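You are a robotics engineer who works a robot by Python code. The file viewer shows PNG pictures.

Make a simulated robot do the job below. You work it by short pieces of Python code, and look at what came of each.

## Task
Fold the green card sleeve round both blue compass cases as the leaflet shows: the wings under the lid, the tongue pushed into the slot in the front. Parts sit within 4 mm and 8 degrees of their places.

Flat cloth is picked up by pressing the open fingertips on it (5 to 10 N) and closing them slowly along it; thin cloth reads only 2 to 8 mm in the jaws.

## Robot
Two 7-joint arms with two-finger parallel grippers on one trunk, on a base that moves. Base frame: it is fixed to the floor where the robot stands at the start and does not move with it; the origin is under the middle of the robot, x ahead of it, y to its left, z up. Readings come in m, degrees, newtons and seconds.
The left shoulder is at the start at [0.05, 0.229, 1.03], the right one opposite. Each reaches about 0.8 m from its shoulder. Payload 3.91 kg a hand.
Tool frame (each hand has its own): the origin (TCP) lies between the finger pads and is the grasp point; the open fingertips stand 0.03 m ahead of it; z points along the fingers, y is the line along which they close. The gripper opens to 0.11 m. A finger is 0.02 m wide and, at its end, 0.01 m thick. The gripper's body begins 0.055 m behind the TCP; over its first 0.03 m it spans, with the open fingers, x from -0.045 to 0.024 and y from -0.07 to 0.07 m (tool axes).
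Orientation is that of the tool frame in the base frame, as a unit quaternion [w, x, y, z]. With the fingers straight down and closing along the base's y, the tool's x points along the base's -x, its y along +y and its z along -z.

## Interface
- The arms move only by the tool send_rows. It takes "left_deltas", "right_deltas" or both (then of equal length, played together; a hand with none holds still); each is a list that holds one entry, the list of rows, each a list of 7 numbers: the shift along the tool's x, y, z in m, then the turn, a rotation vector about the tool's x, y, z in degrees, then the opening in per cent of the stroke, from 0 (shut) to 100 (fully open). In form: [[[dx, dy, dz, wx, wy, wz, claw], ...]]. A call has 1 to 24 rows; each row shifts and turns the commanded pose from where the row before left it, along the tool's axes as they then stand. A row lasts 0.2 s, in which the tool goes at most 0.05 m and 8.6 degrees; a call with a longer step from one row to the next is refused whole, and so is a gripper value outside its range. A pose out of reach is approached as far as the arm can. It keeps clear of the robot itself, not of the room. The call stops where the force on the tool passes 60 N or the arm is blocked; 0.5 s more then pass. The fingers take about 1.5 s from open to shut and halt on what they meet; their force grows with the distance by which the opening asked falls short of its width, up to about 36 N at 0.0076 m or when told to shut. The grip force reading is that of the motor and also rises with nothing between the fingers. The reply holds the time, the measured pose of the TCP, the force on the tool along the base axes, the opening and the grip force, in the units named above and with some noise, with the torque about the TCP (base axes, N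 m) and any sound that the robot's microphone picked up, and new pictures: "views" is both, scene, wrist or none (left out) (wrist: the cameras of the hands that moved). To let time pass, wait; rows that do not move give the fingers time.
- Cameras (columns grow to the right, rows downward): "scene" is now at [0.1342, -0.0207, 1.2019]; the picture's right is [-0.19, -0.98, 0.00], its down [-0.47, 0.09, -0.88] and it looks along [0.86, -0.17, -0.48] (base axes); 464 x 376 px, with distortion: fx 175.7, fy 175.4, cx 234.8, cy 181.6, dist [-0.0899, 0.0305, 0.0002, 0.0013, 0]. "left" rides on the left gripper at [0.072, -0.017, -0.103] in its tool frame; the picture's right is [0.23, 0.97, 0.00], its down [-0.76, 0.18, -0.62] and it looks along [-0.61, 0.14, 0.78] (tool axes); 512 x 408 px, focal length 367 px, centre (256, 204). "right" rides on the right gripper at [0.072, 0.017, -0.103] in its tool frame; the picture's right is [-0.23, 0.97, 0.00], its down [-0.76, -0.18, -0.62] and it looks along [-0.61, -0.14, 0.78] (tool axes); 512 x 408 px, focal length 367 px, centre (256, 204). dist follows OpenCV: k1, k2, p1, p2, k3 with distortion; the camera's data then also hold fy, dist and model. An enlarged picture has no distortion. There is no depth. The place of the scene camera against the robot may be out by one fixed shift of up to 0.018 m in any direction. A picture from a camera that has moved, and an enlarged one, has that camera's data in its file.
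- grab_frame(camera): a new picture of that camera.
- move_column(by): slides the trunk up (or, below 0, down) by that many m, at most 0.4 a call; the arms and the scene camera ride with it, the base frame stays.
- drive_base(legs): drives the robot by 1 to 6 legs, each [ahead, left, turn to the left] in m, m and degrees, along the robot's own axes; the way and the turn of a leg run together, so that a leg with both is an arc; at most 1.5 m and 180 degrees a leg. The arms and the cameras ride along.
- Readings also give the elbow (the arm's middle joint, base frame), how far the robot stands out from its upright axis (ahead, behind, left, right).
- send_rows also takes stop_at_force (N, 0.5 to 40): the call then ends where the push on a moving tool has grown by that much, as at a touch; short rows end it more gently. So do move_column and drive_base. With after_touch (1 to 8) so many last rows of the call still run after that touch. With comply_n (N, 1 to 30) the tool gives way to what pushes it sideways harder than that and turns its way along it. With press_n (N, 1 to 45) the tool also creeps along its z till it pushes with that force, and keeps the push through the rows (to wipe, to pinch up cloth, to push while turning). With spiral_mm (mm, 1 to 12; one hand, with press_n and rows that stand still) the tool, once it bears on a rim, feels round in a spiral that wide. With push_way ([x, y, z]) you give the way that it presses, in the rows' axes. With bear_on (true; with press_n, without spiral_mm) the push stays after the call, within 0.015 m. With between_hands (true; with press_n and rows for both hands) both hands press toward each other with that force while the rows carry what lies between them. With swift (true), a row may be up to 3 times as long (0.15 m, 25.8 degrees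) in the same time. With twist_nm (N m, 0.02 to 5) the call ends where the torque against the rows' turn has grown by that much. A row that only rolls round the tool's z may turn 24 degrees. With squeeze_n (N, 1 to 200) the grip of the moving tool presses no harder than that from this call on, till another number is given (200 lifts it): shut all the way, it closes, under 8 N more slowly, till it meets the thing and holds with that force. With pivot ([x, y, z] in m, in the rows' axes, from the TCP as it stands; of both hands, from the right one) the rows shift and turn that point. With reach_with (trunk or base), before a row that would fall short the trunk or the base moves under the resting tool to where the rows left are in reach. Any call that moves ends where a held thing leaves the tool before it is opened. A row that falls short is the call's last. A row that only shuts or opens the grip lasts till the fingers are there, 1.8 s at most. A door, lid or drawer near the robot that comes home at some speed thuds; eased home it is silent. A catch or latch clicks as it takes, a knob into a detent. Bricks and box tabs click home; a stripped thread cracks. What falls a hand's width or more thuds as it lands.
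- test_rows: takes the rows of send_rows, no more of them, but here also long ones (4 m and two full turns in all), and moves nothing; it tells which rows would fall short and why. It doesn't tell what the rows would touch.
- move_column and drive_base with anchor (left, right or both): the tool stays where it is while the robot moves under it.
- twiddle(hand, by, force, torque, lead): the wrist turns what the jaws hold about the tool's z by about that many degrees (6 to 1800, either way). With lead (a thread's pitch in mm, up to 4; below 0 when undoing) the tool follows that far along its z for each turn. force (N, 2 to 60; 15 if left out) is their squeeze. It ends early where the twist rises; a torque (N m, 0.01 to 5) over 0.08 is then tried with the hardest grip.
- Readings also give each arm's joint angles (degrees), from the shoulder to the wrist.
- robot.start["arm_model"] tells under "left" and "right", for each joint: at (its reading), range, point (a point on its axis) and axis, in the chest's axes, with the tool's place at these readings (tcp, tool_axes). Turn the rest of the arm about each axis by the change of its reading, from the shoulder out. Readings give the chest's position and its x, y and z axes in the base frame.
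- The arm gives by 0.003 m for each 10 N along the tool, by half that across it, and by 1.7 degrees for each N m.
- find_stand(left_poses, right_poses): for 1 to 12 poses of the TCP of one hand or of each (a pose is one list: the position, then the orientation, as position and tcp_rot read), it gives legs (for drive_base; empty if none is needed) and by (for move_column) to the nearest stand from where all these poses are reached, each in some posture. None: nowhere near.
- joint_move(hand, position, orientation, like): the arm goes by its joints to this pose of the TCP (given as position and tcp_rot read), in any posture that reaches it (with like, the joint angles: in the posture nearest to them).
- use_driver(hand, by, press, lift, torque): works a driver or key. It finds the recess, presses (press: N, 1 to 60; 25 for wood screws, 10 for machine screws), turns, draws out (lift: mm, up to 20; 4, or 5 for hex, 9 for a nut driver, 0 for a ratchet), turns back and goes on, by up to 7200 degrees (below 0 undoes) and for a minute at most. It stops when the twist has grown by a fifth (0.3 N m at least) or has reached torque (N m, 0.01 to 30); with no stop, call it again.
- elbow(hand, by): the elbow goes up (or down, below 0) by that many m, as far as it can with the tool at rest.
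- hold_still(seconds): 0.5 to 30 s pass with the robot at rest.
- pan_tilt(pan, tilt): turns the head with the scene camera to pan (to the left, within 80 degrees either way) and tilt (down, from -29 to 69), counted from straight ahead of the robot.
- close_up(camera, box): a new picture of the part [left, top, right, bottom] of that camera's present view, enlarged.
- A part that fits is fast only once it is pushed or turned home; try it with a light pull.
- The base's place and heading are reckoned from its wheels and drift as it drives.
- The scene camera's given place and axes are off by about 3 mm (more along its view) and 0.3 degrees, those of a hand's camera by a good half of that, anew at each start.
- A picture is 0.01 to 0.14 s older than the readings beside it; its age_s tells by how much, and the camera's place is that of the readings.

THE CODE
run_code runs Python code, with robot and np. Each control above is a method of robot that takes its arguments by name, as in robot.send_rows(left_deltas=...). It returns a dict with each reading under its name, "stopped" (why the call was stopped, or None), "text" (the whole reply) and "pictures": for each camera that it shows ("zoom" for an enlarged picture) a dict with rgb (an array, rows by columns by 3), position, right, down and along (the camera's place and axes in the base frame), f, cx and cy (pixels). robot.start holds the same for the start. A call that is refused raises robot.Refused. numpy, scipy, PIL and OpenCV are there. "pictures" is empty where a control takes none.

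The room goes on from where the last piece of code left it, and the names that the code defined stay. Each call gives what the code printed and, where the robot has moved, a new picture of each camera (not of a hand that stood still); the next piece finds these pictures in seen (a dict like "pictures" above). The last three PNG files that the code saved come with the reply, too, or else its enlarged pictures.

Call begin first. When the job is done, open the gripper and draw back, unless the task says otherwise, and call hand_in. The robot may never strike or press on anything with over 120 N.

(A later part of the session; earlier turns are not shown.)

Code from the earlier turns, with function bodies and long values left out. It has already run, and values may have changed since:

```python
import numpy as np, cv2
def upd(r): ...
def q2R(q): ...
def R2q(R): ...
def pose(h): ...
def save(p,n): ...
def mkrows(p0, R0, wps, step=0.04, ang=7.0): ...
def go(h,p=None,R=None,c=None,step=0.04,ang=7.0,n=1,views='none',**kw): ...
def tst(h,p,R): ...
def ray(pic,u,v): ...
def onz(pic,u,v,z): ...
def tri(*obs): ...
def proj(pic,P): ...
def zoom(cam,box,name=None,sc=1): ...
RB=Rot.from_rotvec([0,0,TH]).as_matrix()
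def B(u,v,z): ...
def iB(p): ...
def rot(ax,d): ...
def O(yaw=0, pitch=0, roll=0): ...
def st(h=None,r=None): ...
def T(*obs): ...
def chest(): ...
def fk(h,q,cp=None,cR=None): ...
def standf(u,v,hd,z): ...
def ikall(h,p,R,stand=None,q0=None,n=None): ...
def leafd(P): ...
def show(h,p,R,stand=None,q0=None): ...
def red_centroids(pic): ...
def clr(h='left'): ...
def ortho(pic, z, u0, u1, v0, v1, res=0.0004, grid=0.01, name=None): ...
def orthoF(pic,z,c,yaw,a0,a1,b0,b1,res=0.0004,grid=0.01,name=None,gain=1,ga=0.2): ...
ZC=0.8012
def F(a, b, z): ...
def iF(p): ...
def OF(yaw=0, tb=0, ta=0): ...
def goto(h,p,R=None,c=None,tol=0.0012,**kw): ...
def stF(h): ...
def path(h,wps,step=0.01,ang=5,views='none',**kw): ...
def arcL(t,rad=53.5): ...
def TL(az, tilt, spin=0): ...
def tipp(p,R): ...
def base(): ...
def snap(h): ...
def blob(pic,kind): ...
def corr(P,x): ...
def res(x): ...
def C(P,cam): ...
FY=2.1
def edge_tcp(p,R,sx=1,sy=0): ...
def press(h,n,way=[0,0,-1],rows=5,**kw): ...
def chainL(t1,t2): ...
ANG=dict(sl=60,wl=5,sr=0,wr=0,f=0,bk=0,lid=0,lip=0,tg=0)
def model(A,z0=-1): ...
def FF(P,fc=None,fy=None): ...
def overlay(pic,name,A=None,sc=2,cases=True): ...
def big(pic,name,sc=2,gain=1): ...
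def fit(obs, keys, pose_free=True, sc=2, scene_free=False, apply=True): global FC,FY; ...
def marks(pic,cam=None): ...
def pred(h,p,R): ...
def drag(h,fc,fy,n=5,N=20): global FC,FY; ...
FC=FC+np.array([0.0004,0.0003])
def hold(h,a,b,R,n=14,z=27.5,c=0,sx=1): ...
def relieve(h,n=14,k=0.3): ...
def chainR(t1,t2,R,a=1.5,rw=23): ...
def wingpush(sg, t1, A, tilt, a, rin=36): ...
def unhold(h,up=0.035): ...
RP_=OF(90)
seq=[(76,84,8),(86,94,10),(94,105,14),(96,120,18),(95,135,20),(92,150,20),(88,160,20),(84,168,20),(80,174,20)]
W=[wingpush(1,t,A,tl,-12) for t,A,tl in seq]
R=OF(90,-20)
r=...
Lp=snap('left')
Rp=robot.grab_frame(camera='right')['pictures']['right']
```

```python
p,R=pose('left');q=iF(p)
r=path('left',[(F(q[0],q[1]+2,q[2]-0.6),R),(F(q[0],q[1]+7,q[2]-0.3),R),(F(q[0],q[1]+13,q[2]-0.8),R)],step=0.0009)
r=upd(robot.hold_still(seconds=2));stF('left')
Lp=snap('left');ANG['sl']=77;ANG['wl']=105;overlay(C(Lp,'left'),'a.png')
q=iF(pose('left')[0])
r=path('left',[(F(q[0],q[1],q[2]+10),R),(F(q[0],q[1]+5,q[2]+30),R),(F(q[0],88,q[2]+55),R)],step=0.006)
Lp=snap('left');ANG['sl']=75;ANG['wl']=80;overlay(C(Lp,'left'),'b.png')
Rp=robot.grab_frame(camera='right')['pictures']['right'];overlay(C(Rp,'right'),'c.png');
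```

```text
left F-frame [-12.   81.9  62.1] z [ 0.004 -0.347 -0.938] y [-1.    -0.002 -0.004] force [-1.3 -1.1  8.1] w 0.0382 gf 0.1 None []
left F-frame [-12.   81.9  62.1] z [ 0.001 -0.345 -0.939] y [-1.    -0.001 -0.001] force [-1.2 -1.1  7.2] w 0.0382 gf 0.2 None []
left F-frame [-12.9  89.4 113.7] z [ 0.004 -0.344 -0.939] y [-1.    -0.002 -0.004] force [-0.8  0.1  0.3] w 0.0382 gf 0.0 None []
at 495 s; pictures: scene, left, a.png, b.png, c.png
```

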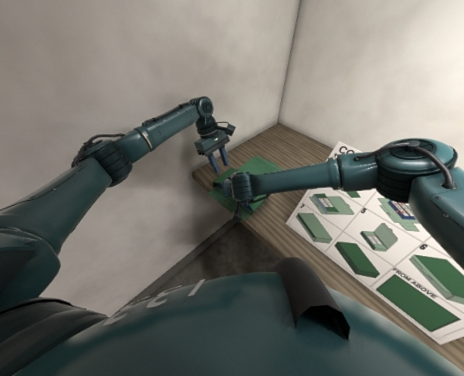

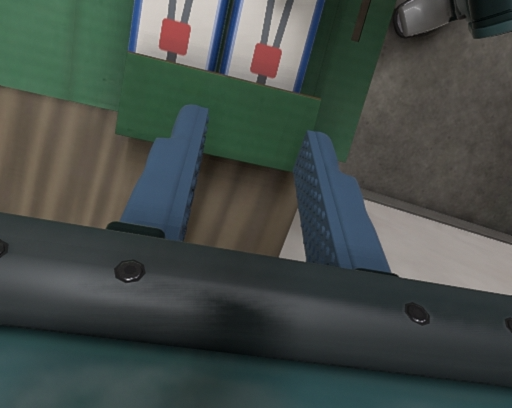

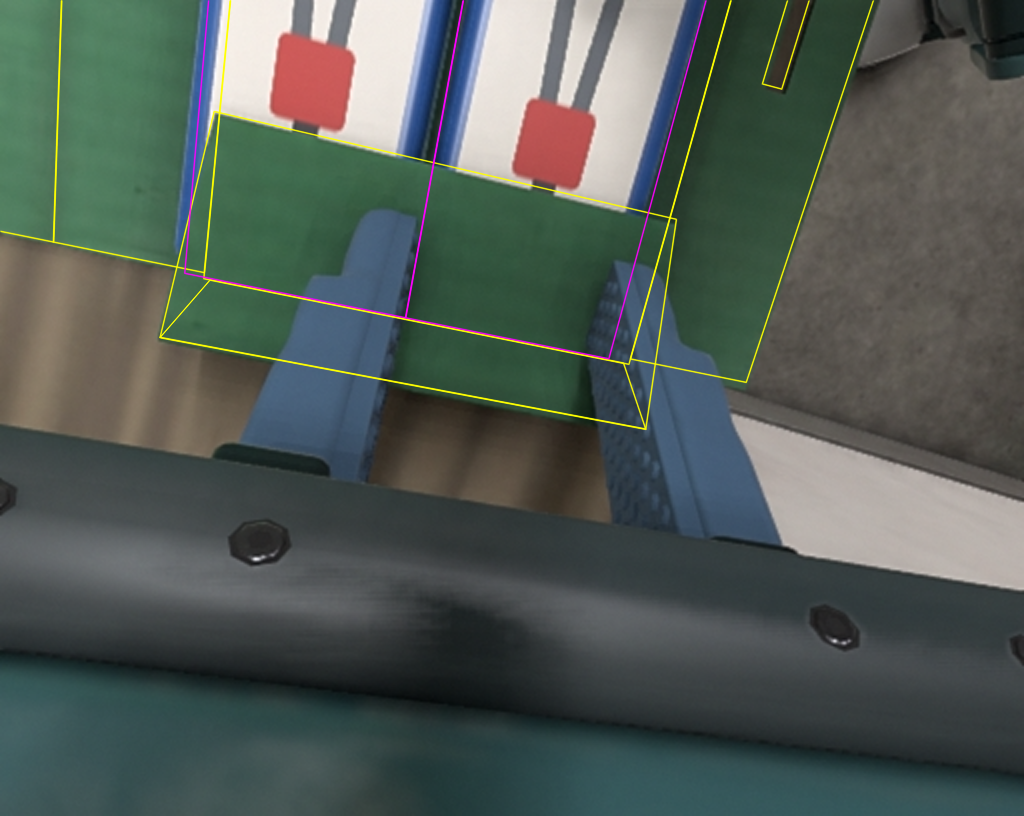

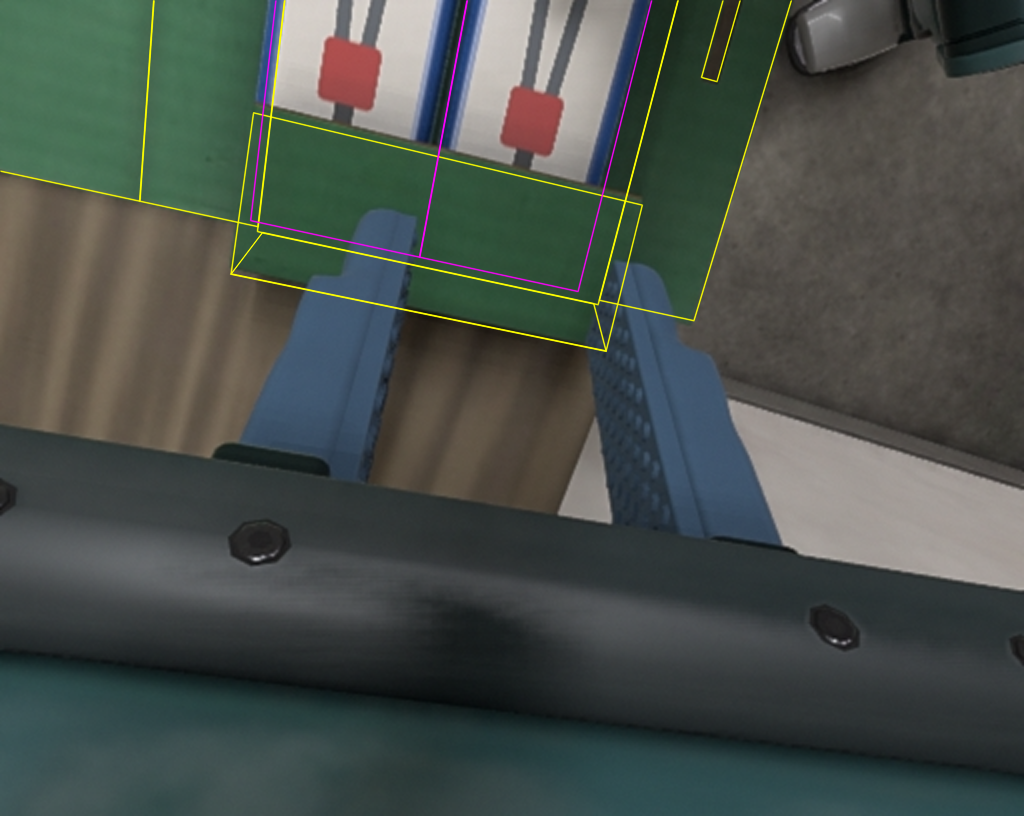

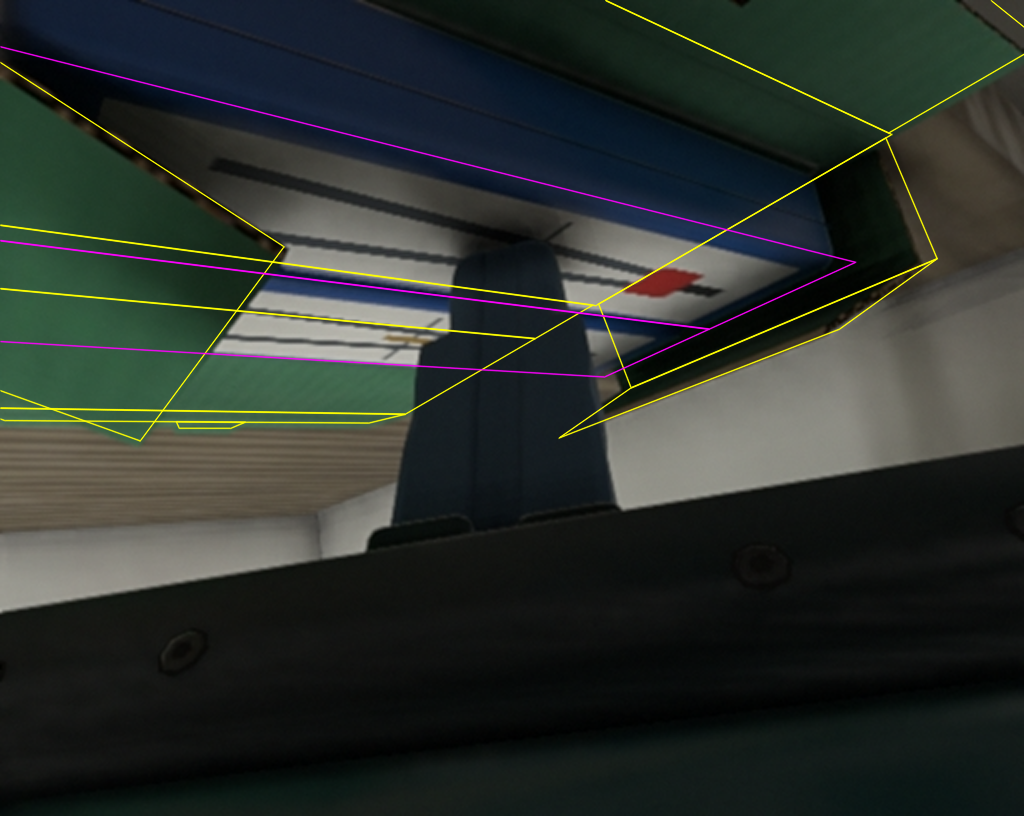

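```python
ANG['sl']=77;ANG['wl']=80
r=go('left',F(-40,100,150),OF(45));clr()
r=go('left',F(-130,70,130),TL(0,10),c=20);clr()
unhold('right',0.07)
RH2=OF(-90,15)
r=go('right',F(-10,-60,140),OF(0,10),c=36);clr('right')
r=go('right',F(4.5,-20,115),RH2);clr('right')
Rp=snap('right');marks(Rp,'right');overlay(C(Rp,'right'),'a.png')
r=hold('right',4.5,-5,RH2,c=36,sx=-1)
RF_=TL(0,70)
pred('left',F(-110,40,0),RF_)
```

```text
left p [0.5348 0.5855 0.9521] z [ 0.002 -0.003 -1.   ] y [-0.772  0.635 -0.004] F [ 0.3 -0.1 -0.5] w 0.0382 gf 0.1 el [0.23 0.61 1.12] j [ 74  32 -73  77  75 -95  58] stop None t 497.2
leaf clearance 0.356 max v 0.612
left p [0.4518 0.5471 0.9317] z [ 0.173  0.022 -0.985] y [-0.102  0.995  0.004] F [-0.1  1.1 -0.7] w 0.0221 gf 0.0 el [0.13 0.63 1.12] j [ 68  51 -76 109  71 -82  27] stop None t 499.1
leaf clearance 0.38 max v 0.632
right p [0.5594 0.4763 0.8586] z [ 0.392  0.483 -0.783] y [-0.776  0.631  0.001] F [-0.6  1.3  5.5] w 0.0003 gf 28.0 el [0.61 0.15 1.15] j [  84    0 -118   84 -138   57  -85] stop None t 500.0
right p [0.5599 0.4754 0.9256] z [ 0.395  0.469 -0.79 ] y [-0.769  0.639 -0.005] F [-0.6  0.2 -1.1] w 0.0003 gf 27.4 el [0.62 0.15 1.19] j [  92    2 -113   90 -130   62  -89] stop None t 501.7
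right p [0.5809 0.4312 0.9408] z [-0.013  0.176 -0.984] y [-0.089  0.98   0.177] F [1. 0. 1.] w 0.0401 gf 0.0 el [0.64 0.11 1.17] j [ 87  10 -97  80 -94  72 -80] stop None t 503.9
leaf clearance 0.146 max v 0.407
right p [0.5933 0.4728 0.9166] z [-0.032  0.253 -0.967] y [ 0.994  0.108 -0.005] F [ 0.6  0.4 -0.1] w 0.0401 gf 0.1 el [0.62 0.13 1.14] j [ 81   5 -94  68 -97  67   3] stop None t 507.0
leaf clearance 0.134 max v 0.436
red [[-15.2, 43.0], [32.1, 38.5]]
gold []
right p [0.5893 0.488  0.8895] z [-0.028  0.261 -0.965] y [ 0.995  0.097 -0.003] F [ 0.7  0.4 -0.3] w 0.0401 gf 0.0 el [0.61 0.14 1.13] j [ 79   1 -95  62 -98  65   1] stop None t 508.2
leaf clearance 0.136 max v 0.452
right p [0.5924 0.4893 0.8646] z [-0.025  0.261 -0.965] y [0.995 0.097 0.   ] F [0.3 0.1 0.8] w 0.0401 gf 0.0 el [0.61 0.15 1.12] j [ 76   0 -96  59 -99  63   0] stop None t 509.6
right p [0.5901 0.4897 0.8604] z [-0.017  0.256 -0.967] y [0.995 0.097 0.008] F [0.3 0.1 0.5] w 0.0401 gf 0.0 el [0.6  0.15 1.11] j [ 76   0 -96  58 -99  63   0] stop stopped in row 9 (right hand): the force on the tool changed by as much as was asked; the commanded pose now lies on the row's line, as far along as the tool got t 511.9
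right F-frame [ 4.2 -2.4 58.9] z [ 0.003  0.263 -0.965] y [ 1.    -0.002  0.003] force [-0.1 -1.  14.3] w 0.04 gf 0.8 None []
pred [(-115, [0.11, 0.62, 1.07], 0.35, 102), (-100, [0.08, 0.61, 1.05], 0.35, 102), (-85, [0.06, 0.59, 1.03], 0.35, 102), (-70, [0.04, 0.57, 1.01], 0.35, 102)]
at 513 s; pictures: scene, right, left, a.png
```

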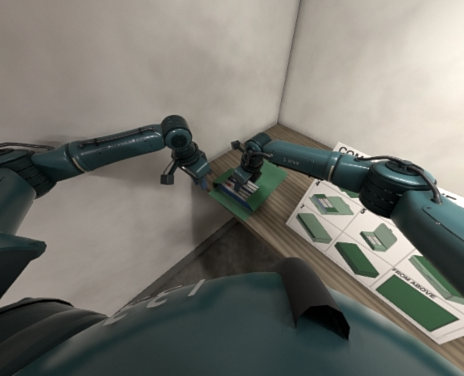

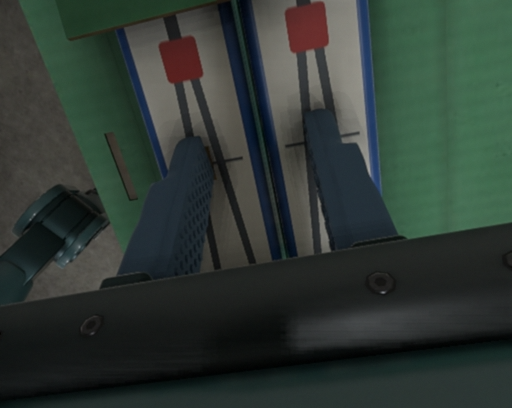

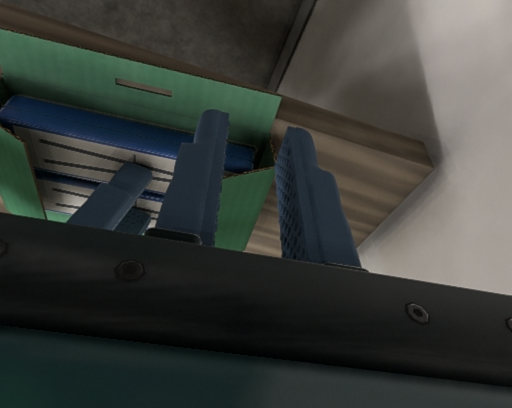

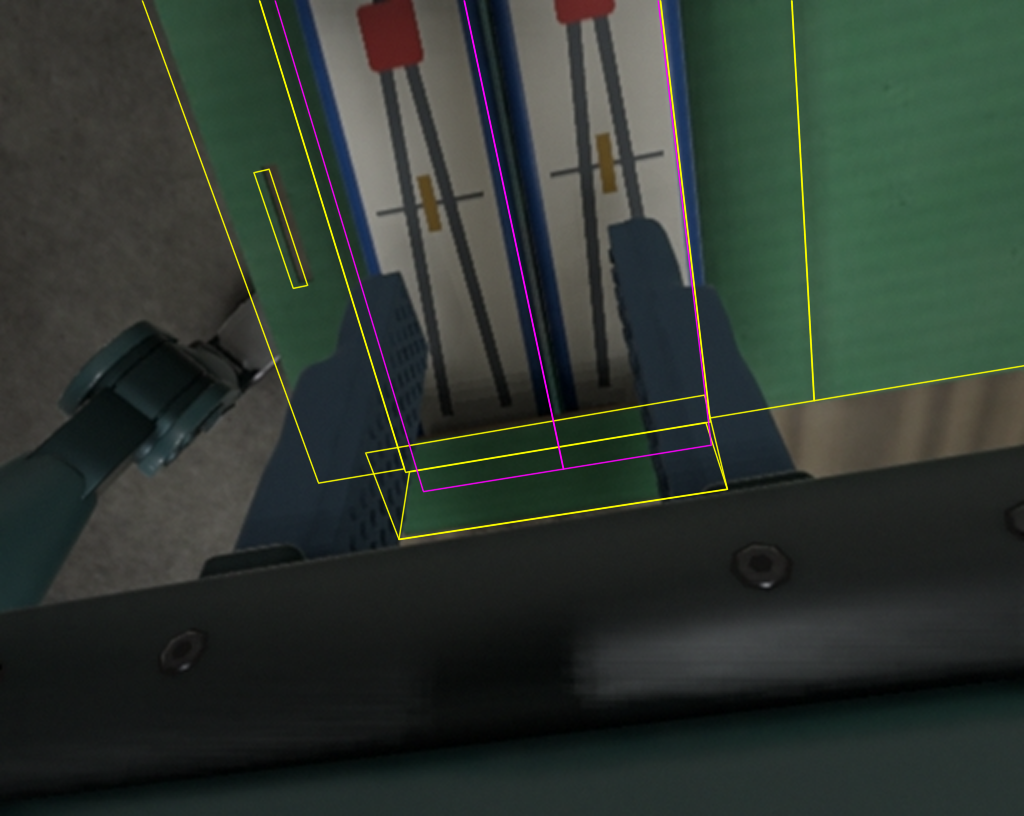

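```python
r=go('left',F(-135,50,70),TL(0,45),c=10);clr()
r=go('left',F(-135,50,10),RF_);clr()
Lp=snap('left');overlay(C(Lp,'left'),'a.png')
Zs=zoom('scene',[185,160,285,240]);overlay(C(Zs,'scene'),'b.png');
```

```text
left p [0.4462 0.5272 0.8714] z [ 0.705  0.071 -0.705] y [-0.102  0.995 -0.003] F [-1.2  0.3  0.4] w 0.0109 gf 0.1 el [0.04 0.62 1.08] j [ 43  64 -74 121  27 -41  46] stop None t 514.5
leaf clearance 0.383 max v 0.615
left p [0.447  0.5294 0.811 ] z [ 0.934  0.086 -0.348] y [-0.091  0.996  0.001] F [-0.6 -0.  -0.5] w 0.0109 gf 0.0 el [-0.01  0.53  0.98] j [  1  50 -42 106 -34 -11  75] stop None t 515.8
leaf clearance 0.373 max v 0.533
at 516 s; pictures: scene, left, a.png, b.png
```

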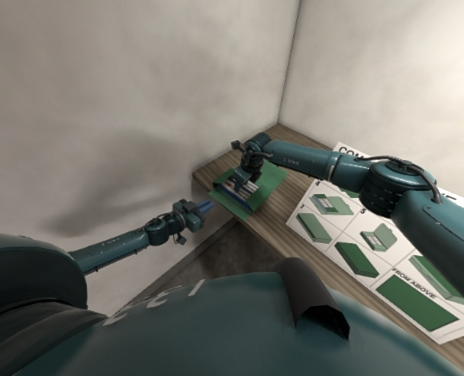

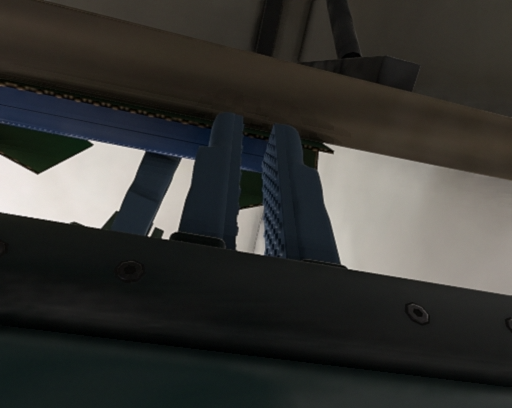

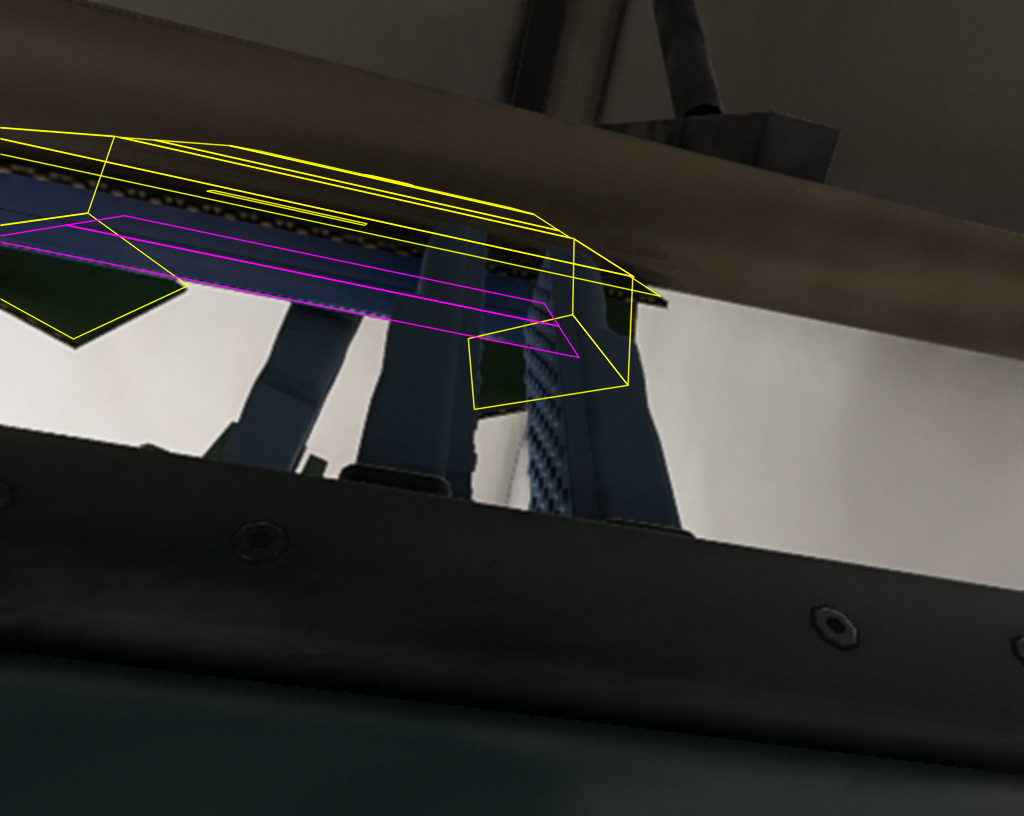

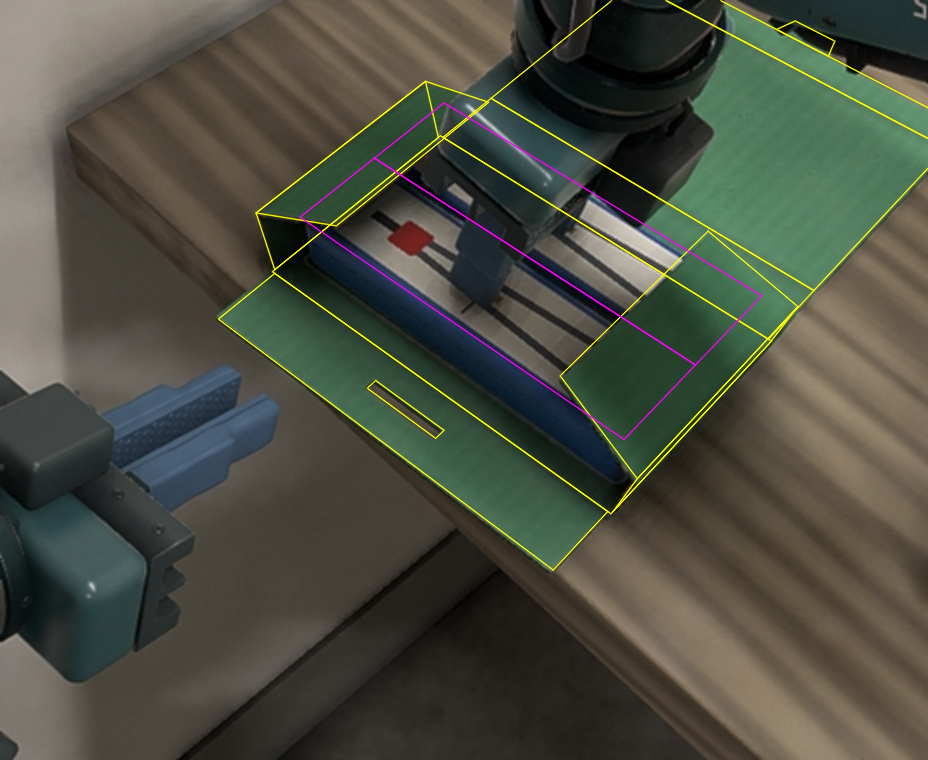

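```python
def UC(a,b,z,R): return F(a,b,z)-R[:,2]*0.03+R[:,0]*0.01
r=go('left',UC(-95,50,-14,RF_),RF_,step=0.008);stF('left')
r=go('left',UC(-79,50,-12,RF_),RF_,step=0.002,stop_at_force=3);stF('left')
W=[(UC(a,50,z,RF_),RF_) for a,z in [(-79,0),(-76.5,6),(-74,12),(-72,19)]]
r=path('left',W,step=0.002,stop_at_force=7,views='wrist')
Zs=zoom('scene',[185,160,285,240]);ANG['f']=48;overlay(C(Zs,'scene'),'b.png');
```

```text
left p [0.4547 0.5282 0.7894] z [ 0.936  0.092 -0.341] y [-0.099  0.995 -0.003] F [ 0.  -0.6  1. ] w 0.0109 gf 0.0 el [-0.01  0.51  0.96] j [  0  45 -39 101 -37  -8  74] stop None t 518.0
left F-frame [-127.    49.6  -11.8] z [ 0.94  -0.001 -0.341] y [-0.     1.    -0.003] force [-0.1 -0.6  1. ] w 0.0109 gf 0.0 None []
left p [0.4711 0.5305 0.7904] z [ 0.934  0.094 -0.344] y [-0.099  0.995  0.003] F [1.  0.  0.1] w 0.0109 gf 0.3 el [0.01 0.52 0.96] j [  4  44 -43 100 -35 -10  74] stop None t 520.2
left F-frame [-110.5   50.2  -10.8] z [ 0.939  0.002 -0.344] y [-0.     1.     0.003] force [ 1.  -0.1  0.1] w 0.0109 gf 0.3 None []
left F-frame [-105.    50.9   17.7] z [ 0.939  0.002 -0.343] y [-0.003  1.    -0.   ] force [-2.5  0.3 -3.3] w 0.0109 gf 0.0 None []
at 524 s; pictures: scene, left, b.png
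```

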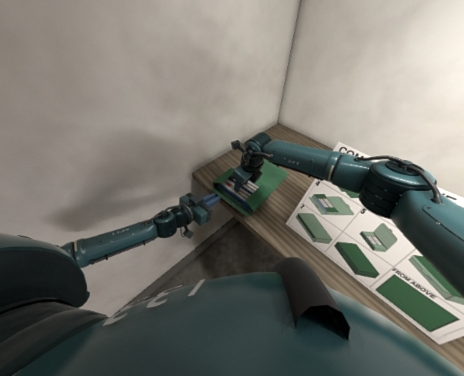

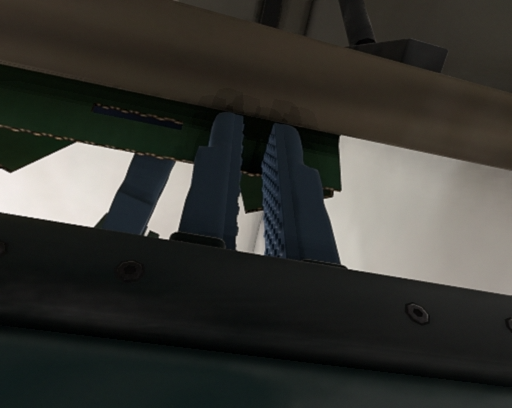

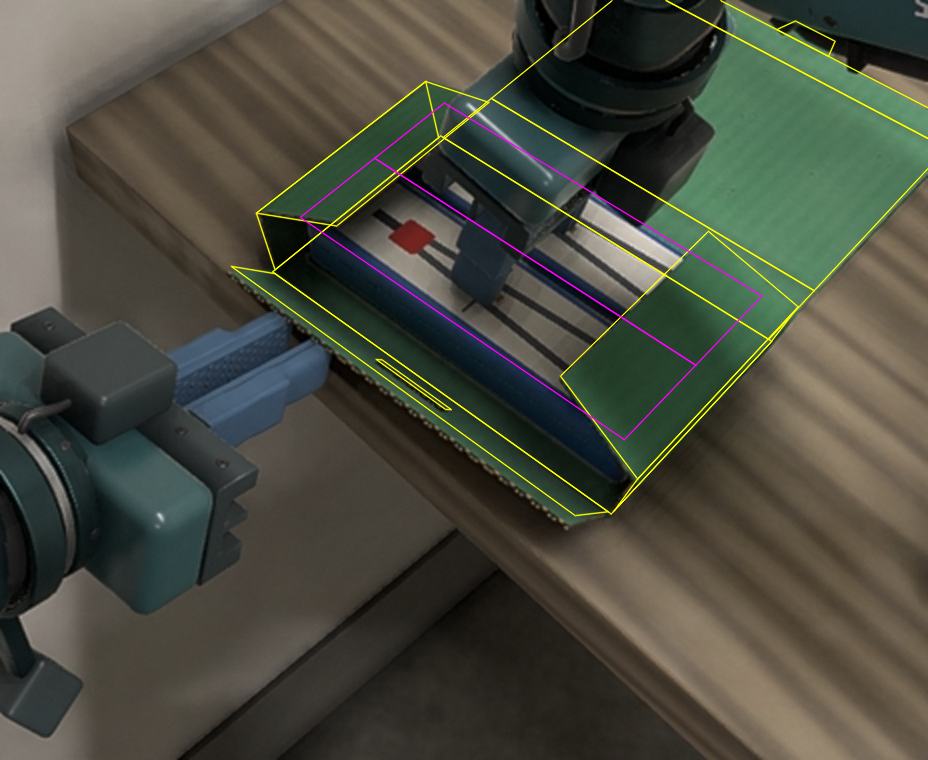

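```python
W=[(UC(-54.5-27.5*np.cos(np.radians(t))-np.sin(np.radians(t)),50,-1+27.5*np.sin(np.radians(t)),RF_),RF_) for t in range(52,96,6)]
r=path('left',W,step=0.002,stop_at_force=7,views='wrist')
r=upd(robot.hold_still(seconds=1));stF('left');stF('right')
Zs=zoom('scene',[185,160,285,240]);ANG['f']=90;overlay(C(Zs,'scene'),'b.png');
Rp=robot.grab_frame(camera='right')['pictures']['right'];overlay(C(Rp,'right'),'c.png');
```

```text
left F-frame [-84.8  49.2  29.4] z [ 0.942 -0.    -0.337] y [ 0.  1. -0.] force [-3.8  0.6  0.9] w 0.0108 gf 0.1 None []
left F-frame [-84.8  49.2  29.4] z [ 0.943 -0.    -0.334] y [0. 1. 0.] force [-3.3  1.4  0.9] w 0.0108 gf 0.0 None []
right F-frame [ 4.5 -1.6 59.3] z [ 0.005  0.262 -0.965] y [ 1.    -0.002  0.004] force [ 0.8 -0.7 12.9] w 0.04 gf 0.8 None []
at 529 s; pictures: scene, left, b.png, c.png
```

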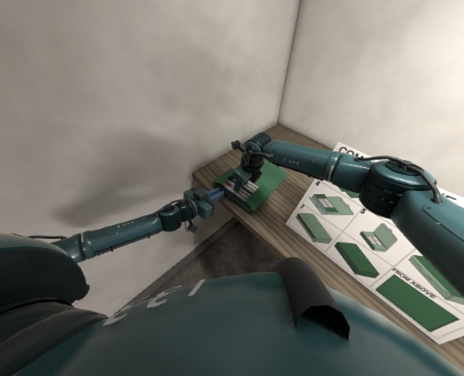

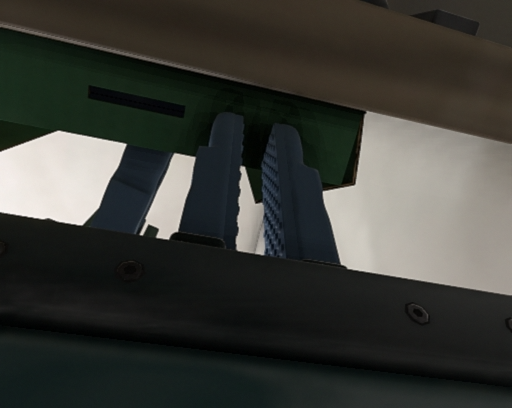

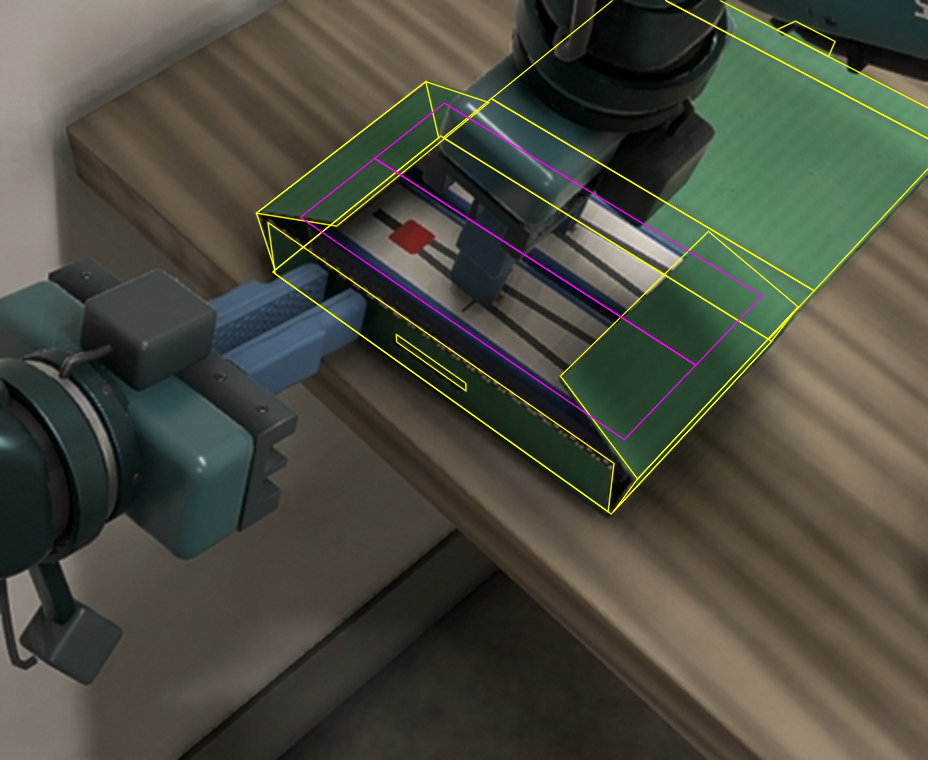

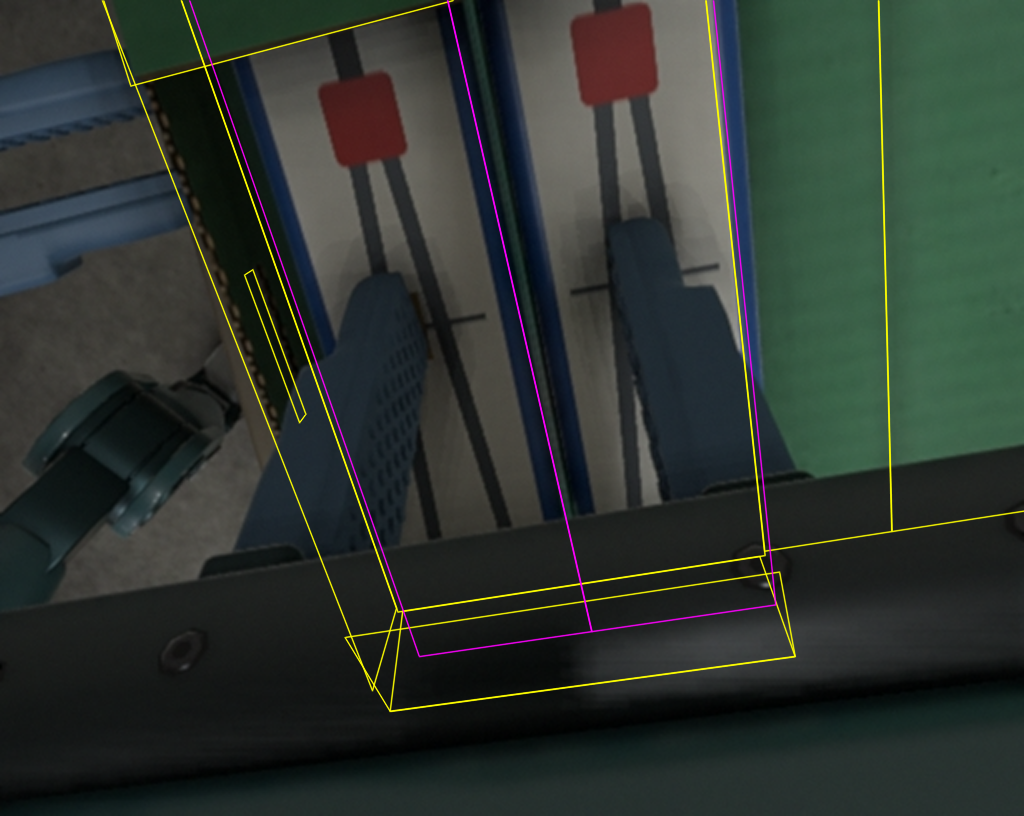

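```python
q=iF(pose('left')[0])
r=path('left',[(F(q[0]+4.5,50,q[2]-1),RF_),(F(q[0]+9,50,q[2]-2.5),RF_)],step=0.001,stop_at_force=4)
r=upd(robot.hold_still(seconds=2));stF('left')
Zs=zoom('scene',[185,160,285,240]);ANG['f']=108;overlay(C(Zs,'scene'),'a.png');
r=go('left',F(-110,45,32),RF_,step=0.004)
Zs=zoom('scene',[185,160,285,240]);ANG['f']=85;overlay(C(Zs,'scene'),'b.png');
Rp=robot.grab_frame(camera='right')['pictures']['right'];overlay(C(Rp,'right'),'c.png');
```

```text
left F-frame [-75.5  49.   29.2] z [ 0.94  -0.    -0.342] y [ 0.     1.    -0.001] force [-3.   0.   2.3] w 0.011 gf 0.8 None []
left F-frame [-75.3  49.1  29.2] z [ 0.94  -0.    -0.342] y [ 0.     1.    -0.001] force [-1.3 -1.1  2.7] w 0.011 gf 0.9 None []
left p [0.4724 0.5248 0.8303] z [ 0.933  0.094 -0.346] y [-0.1    0.995  0.   ] F [-0.8 -0.3  0. ] w 0.0109 gf 0.1 el [0.01 0.55 0.99] j [ 11  51 -50 108 -30 -17  76] stop None t 535.6
at 536 s; pictures: scene, left, a.png, b.png, c.png
```

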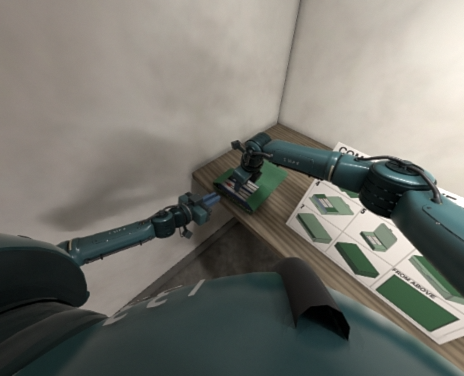

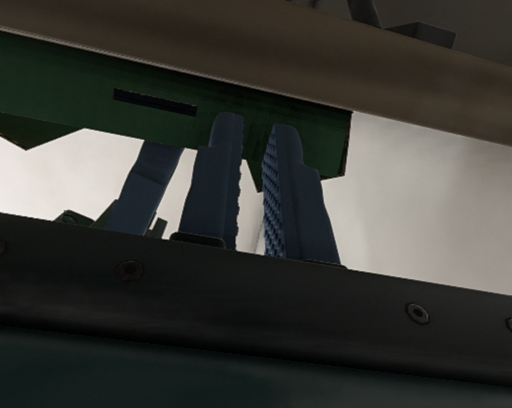

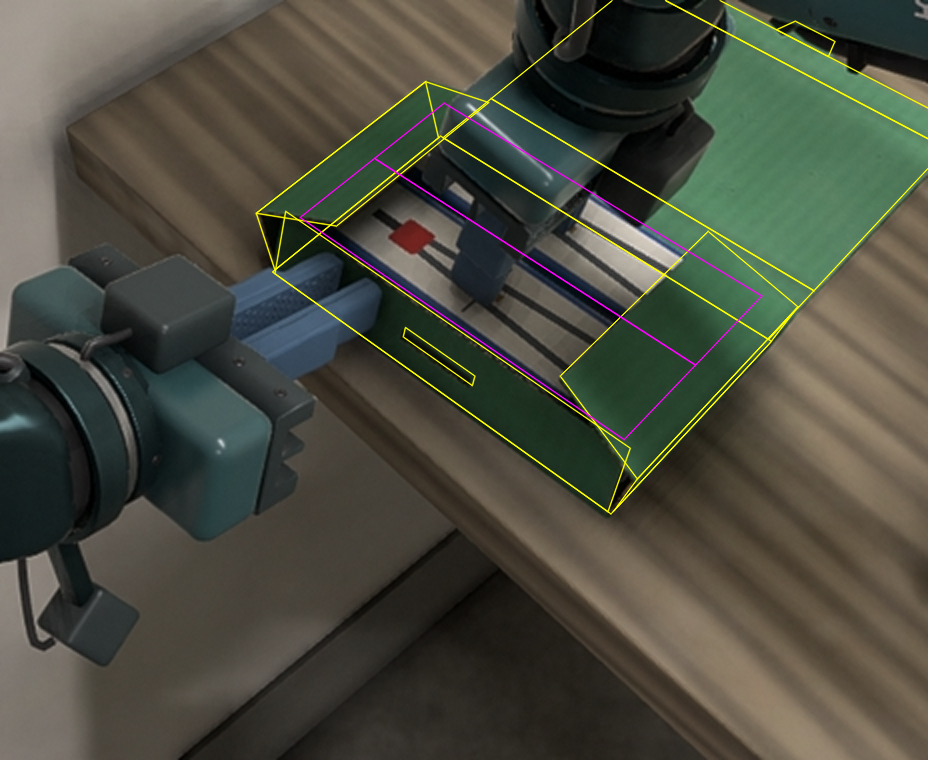

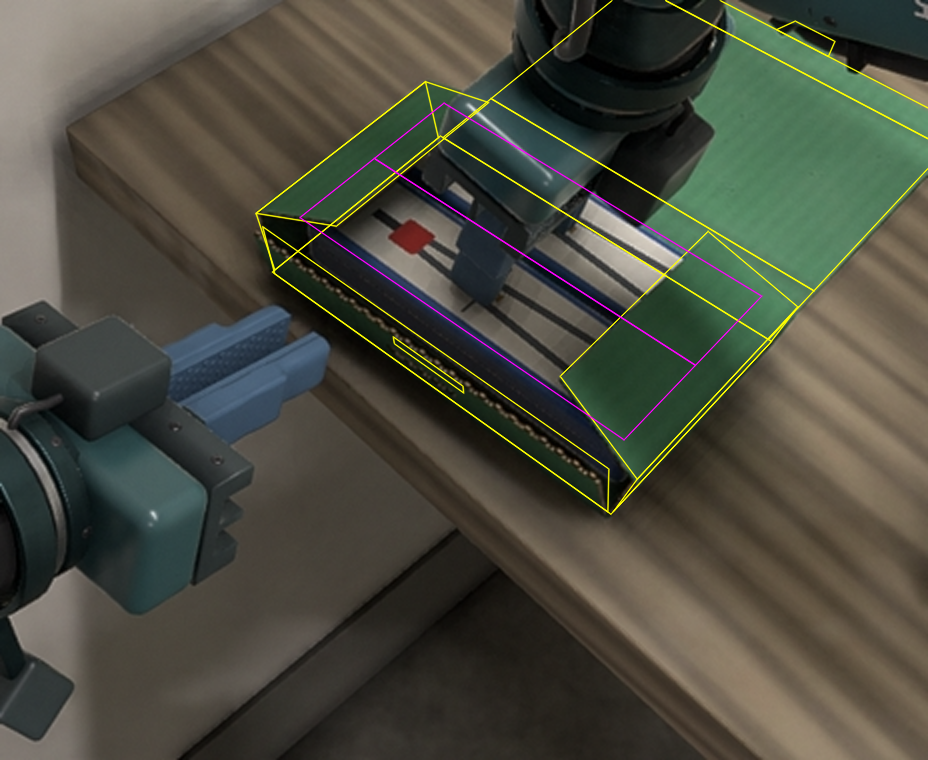

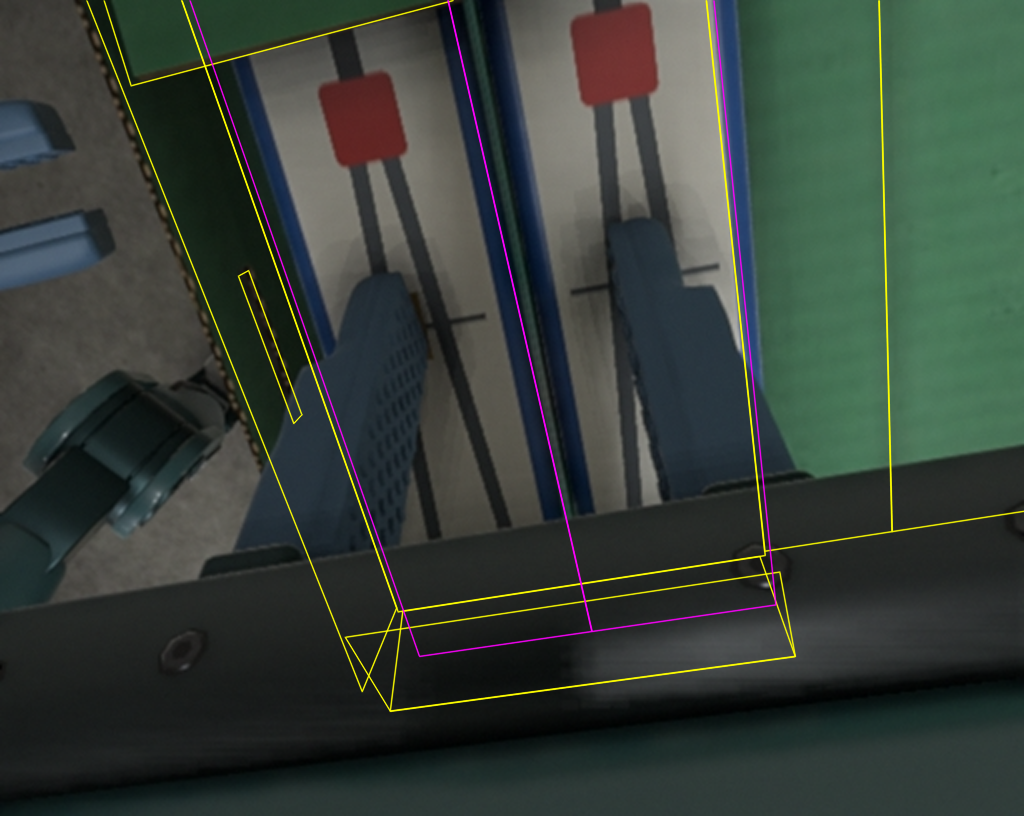

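```python
r=path('left',[(F(-92,40,27.5),RF_),(F(-80,40,27.5),RF_)],step=0.002,stop_at_force=7)
r=path('left',[(F(-75,40,26),RF_),(F(-70.5,40,24),RF_)],step=0.0007,stop_at_force=4)
r=upd(robot.hold_still(seconds=1));print(np.array(r['left_mean force'])@RB);stF('left')
r=upd(robot.hold_still(seconds=25));
r=upd(robot.hold_still(seconds=1));print(np.array(r['left_mean force'])@RB);stF('left')
Zs=zoom('scene',[185,160,285,240]);ANG['f']=114;overlay(C(Zs,'scene'),'a.png');
r=go('left',F(-110,45,32),RF_,step=0.004)
Zs=zoom('scene',[185,160,285,240]);ANG['f']=85;overlay(C(Zs,'scene'),'b.png');
Rp=robot.grab_frame(camera='right')['pictures']['right'];overlay(C(Rp,'right'),'c.png');
```

```text
left F-frame [-80.2  40.9  28.6] z [ 0.938 -0.002 -0.346] y [ 0.002  1.    -0.   ] force [-2.  -0.3 -0.3] w 0.0109 gf 0.1 None []
left F-frame [-76.5  41.2  27. ] z [ 0.941  0.001 -0.339] y [-0.001  1.     0.001] force [-2.2 -0.1  1.4] w 0.0109 gf 0.3 stopped in row 9 (left hand): the force on the tool changed by as much as was asked; the commanded pose now lies on the row's line, as far along as the tool got []
[-2.07210788 -0.24813086  1.27      ]
left F-frame [-76.5  41.2  27. ] z [ 0.941  0.001 -0.339] y [-0.001  1.     0.001] force [-2.  -0.2  0.8] w 0.0109 gf 0.3 None []
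[-1.67356788 -0.57625563  1.28      ]
left F-frame [-76.5  41.2  27. ] z [ 0.941  0.001 -0.339] y [-0.001  1.     0.001] force [-2.5 -0.7  1.3] w 0.0109 gf 0.1 None []
left p [0.4725 0.5247 0.8336] z [ 0.936  0.096 -0.34 ] y [-0.101  0.995  0.003] F [-0.2  0.3 -0.4] w 0.0109 gf 0.1 el [0.01 0.55 0.99] j [ 10  51 -49 108 -29 -16  74] stop None t 570.7
at 571 s; pictures: scene, a.png, b.png, c.png
```

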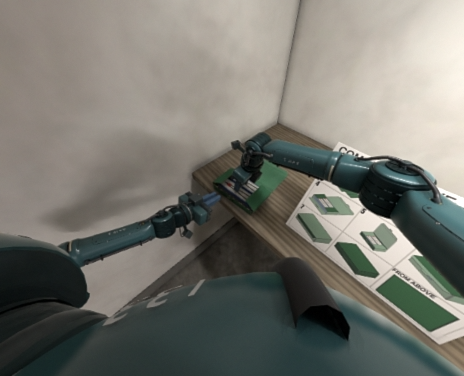

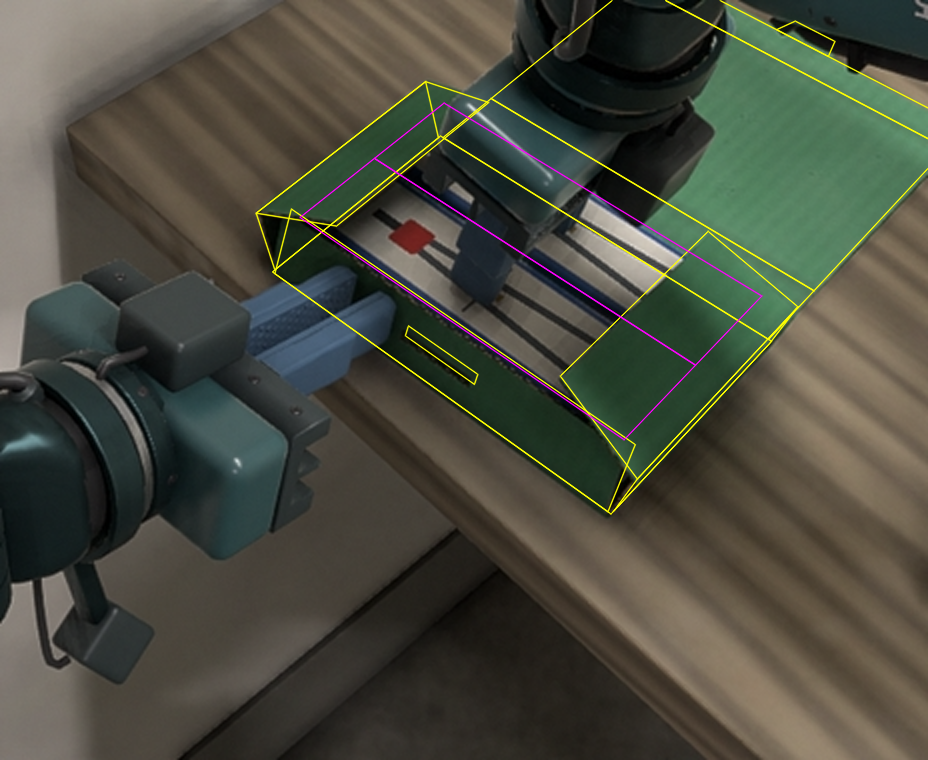

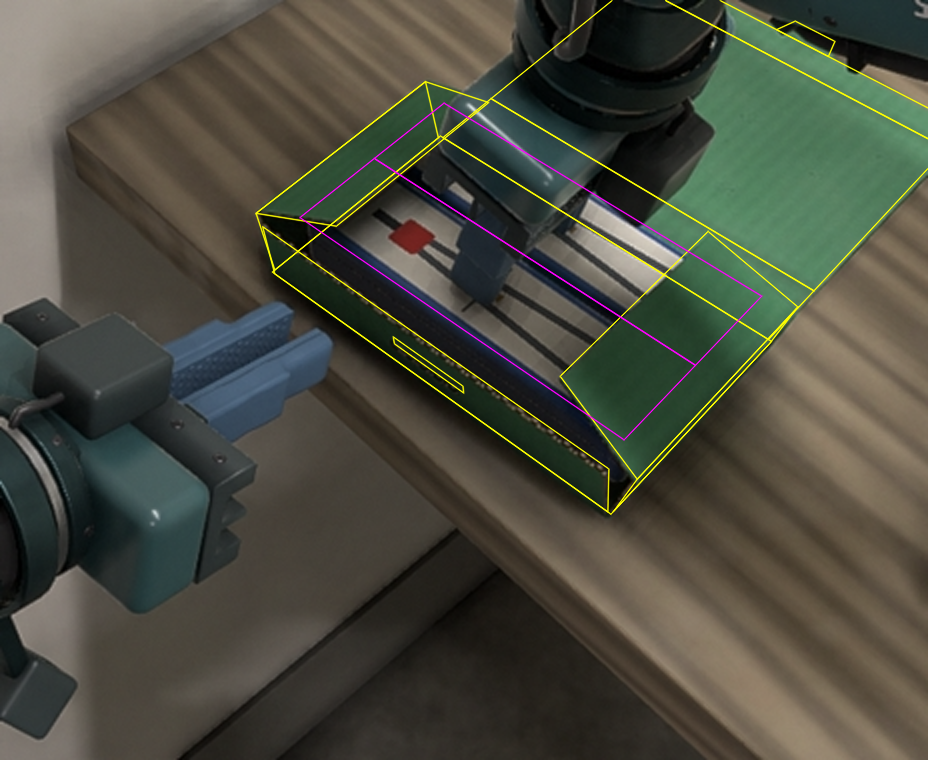

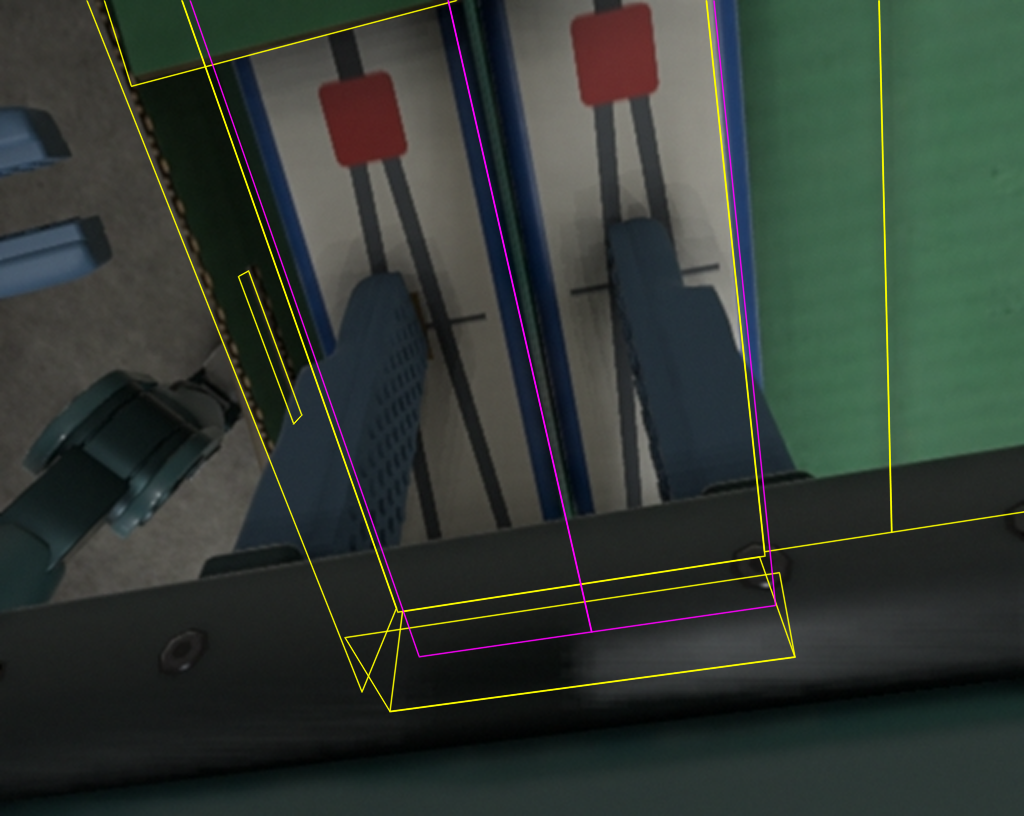

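```python
ANG['f']=85
unhold('right',0.06)
r=go('right',F(-20,-140,170),OF(-50,10));clr('right')
r=go('left',F(-130,45,75),TL(0,45));clr()
r=go('left',F(-90,20,150),TL(0,5),c=100);clr()
r=go('left',F(-30,0,150),OF(-8,0,-12));clr()
Lp=snap('left');overlay(C(Lp,'left'),'a.png');marks(Lp,'left')
a=orthoF(C(Lp,'left'),ZC+0.026,FC,FY,-0.09,0.1,-0.12,0.12,0.00025,name='b.png',gain=1.2)
```

```text
right p [0.5907 0.4905 0.8605] z [-0.023  0.255 -0.967] y [0.995 0.098 0.003] F [-0.8  0.2  6.4] w 0.04 gf 0.4 el [0.6  0.15 1.11] j [ 76   0 -96  58 -99  62  -1] stop None t 571.4
right p [0.5901 0.4878 0.918 ] z [-0.025  0.261 -0.965] y [0.995 0.097 0.   ] F [ 0.4  0.7 -0.4] w 0.04 gf 0.1 el [0.62 0.14 1.14] j [ 81   2 -94  64 -97  68   2] stop None t 573.1
right p [0.5793 0.3526 0.969 ] z [-0.012  0.172 -0.985] y [0.701 0.703 0.114] F [-1.1  0.1  0.3] w 0.04 gf 0.0 el [0.67 0.03 1.18] j [ 89  25 -95 100 -95  76 -24] stop None t 574.8
leaf clearance 0.145 max v 0.328
left p [0.4511 0.5248 0.8789] z [ 0.704  0.068 -0.707] y [-0.097  0.995 -0.001] F [ 1.1 -0.9  0.1] w 0.0109 gf 0.0 el [0.05 0.62 1.09] j [ 47  63 -78 122  27 -42  48] stop None t 576.0
leaf clearance 0.38 max v 0.619
left p [0.4966 0.5031 0.9495] z [ 0.084  0.008 -0.996] y [-0.097  0.995 -0.   ] F [-0.3 -1.2  0.7] w 0.1098 gf 0.0 el [0.21 0.62 1.12] j [ 74  38 -79 102  75 -90  32] stop None t 577.7
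leaf clearance 0.321 max v 0.619
left p [0.5543 0.4871 0.9527] z [-0.206 -0.024 -0.978] y [ 0.041  0.999 -0.033] F [-0.6 -0.2 -1.4] w 0.1098 gf 0.1 el [0.3  0.56 1.13] j [  78   18  -81   72   83 -102   16] stop None t 579.5
leaf clearance 0.253 max v 0.565
red [[-15.8, 43.7], [32.5, 44.5]]
gold [[-17.0, 2.2], [31.4, 2.9]]
at 580 s; pictures: scene, right, left, a.png, b.png
```

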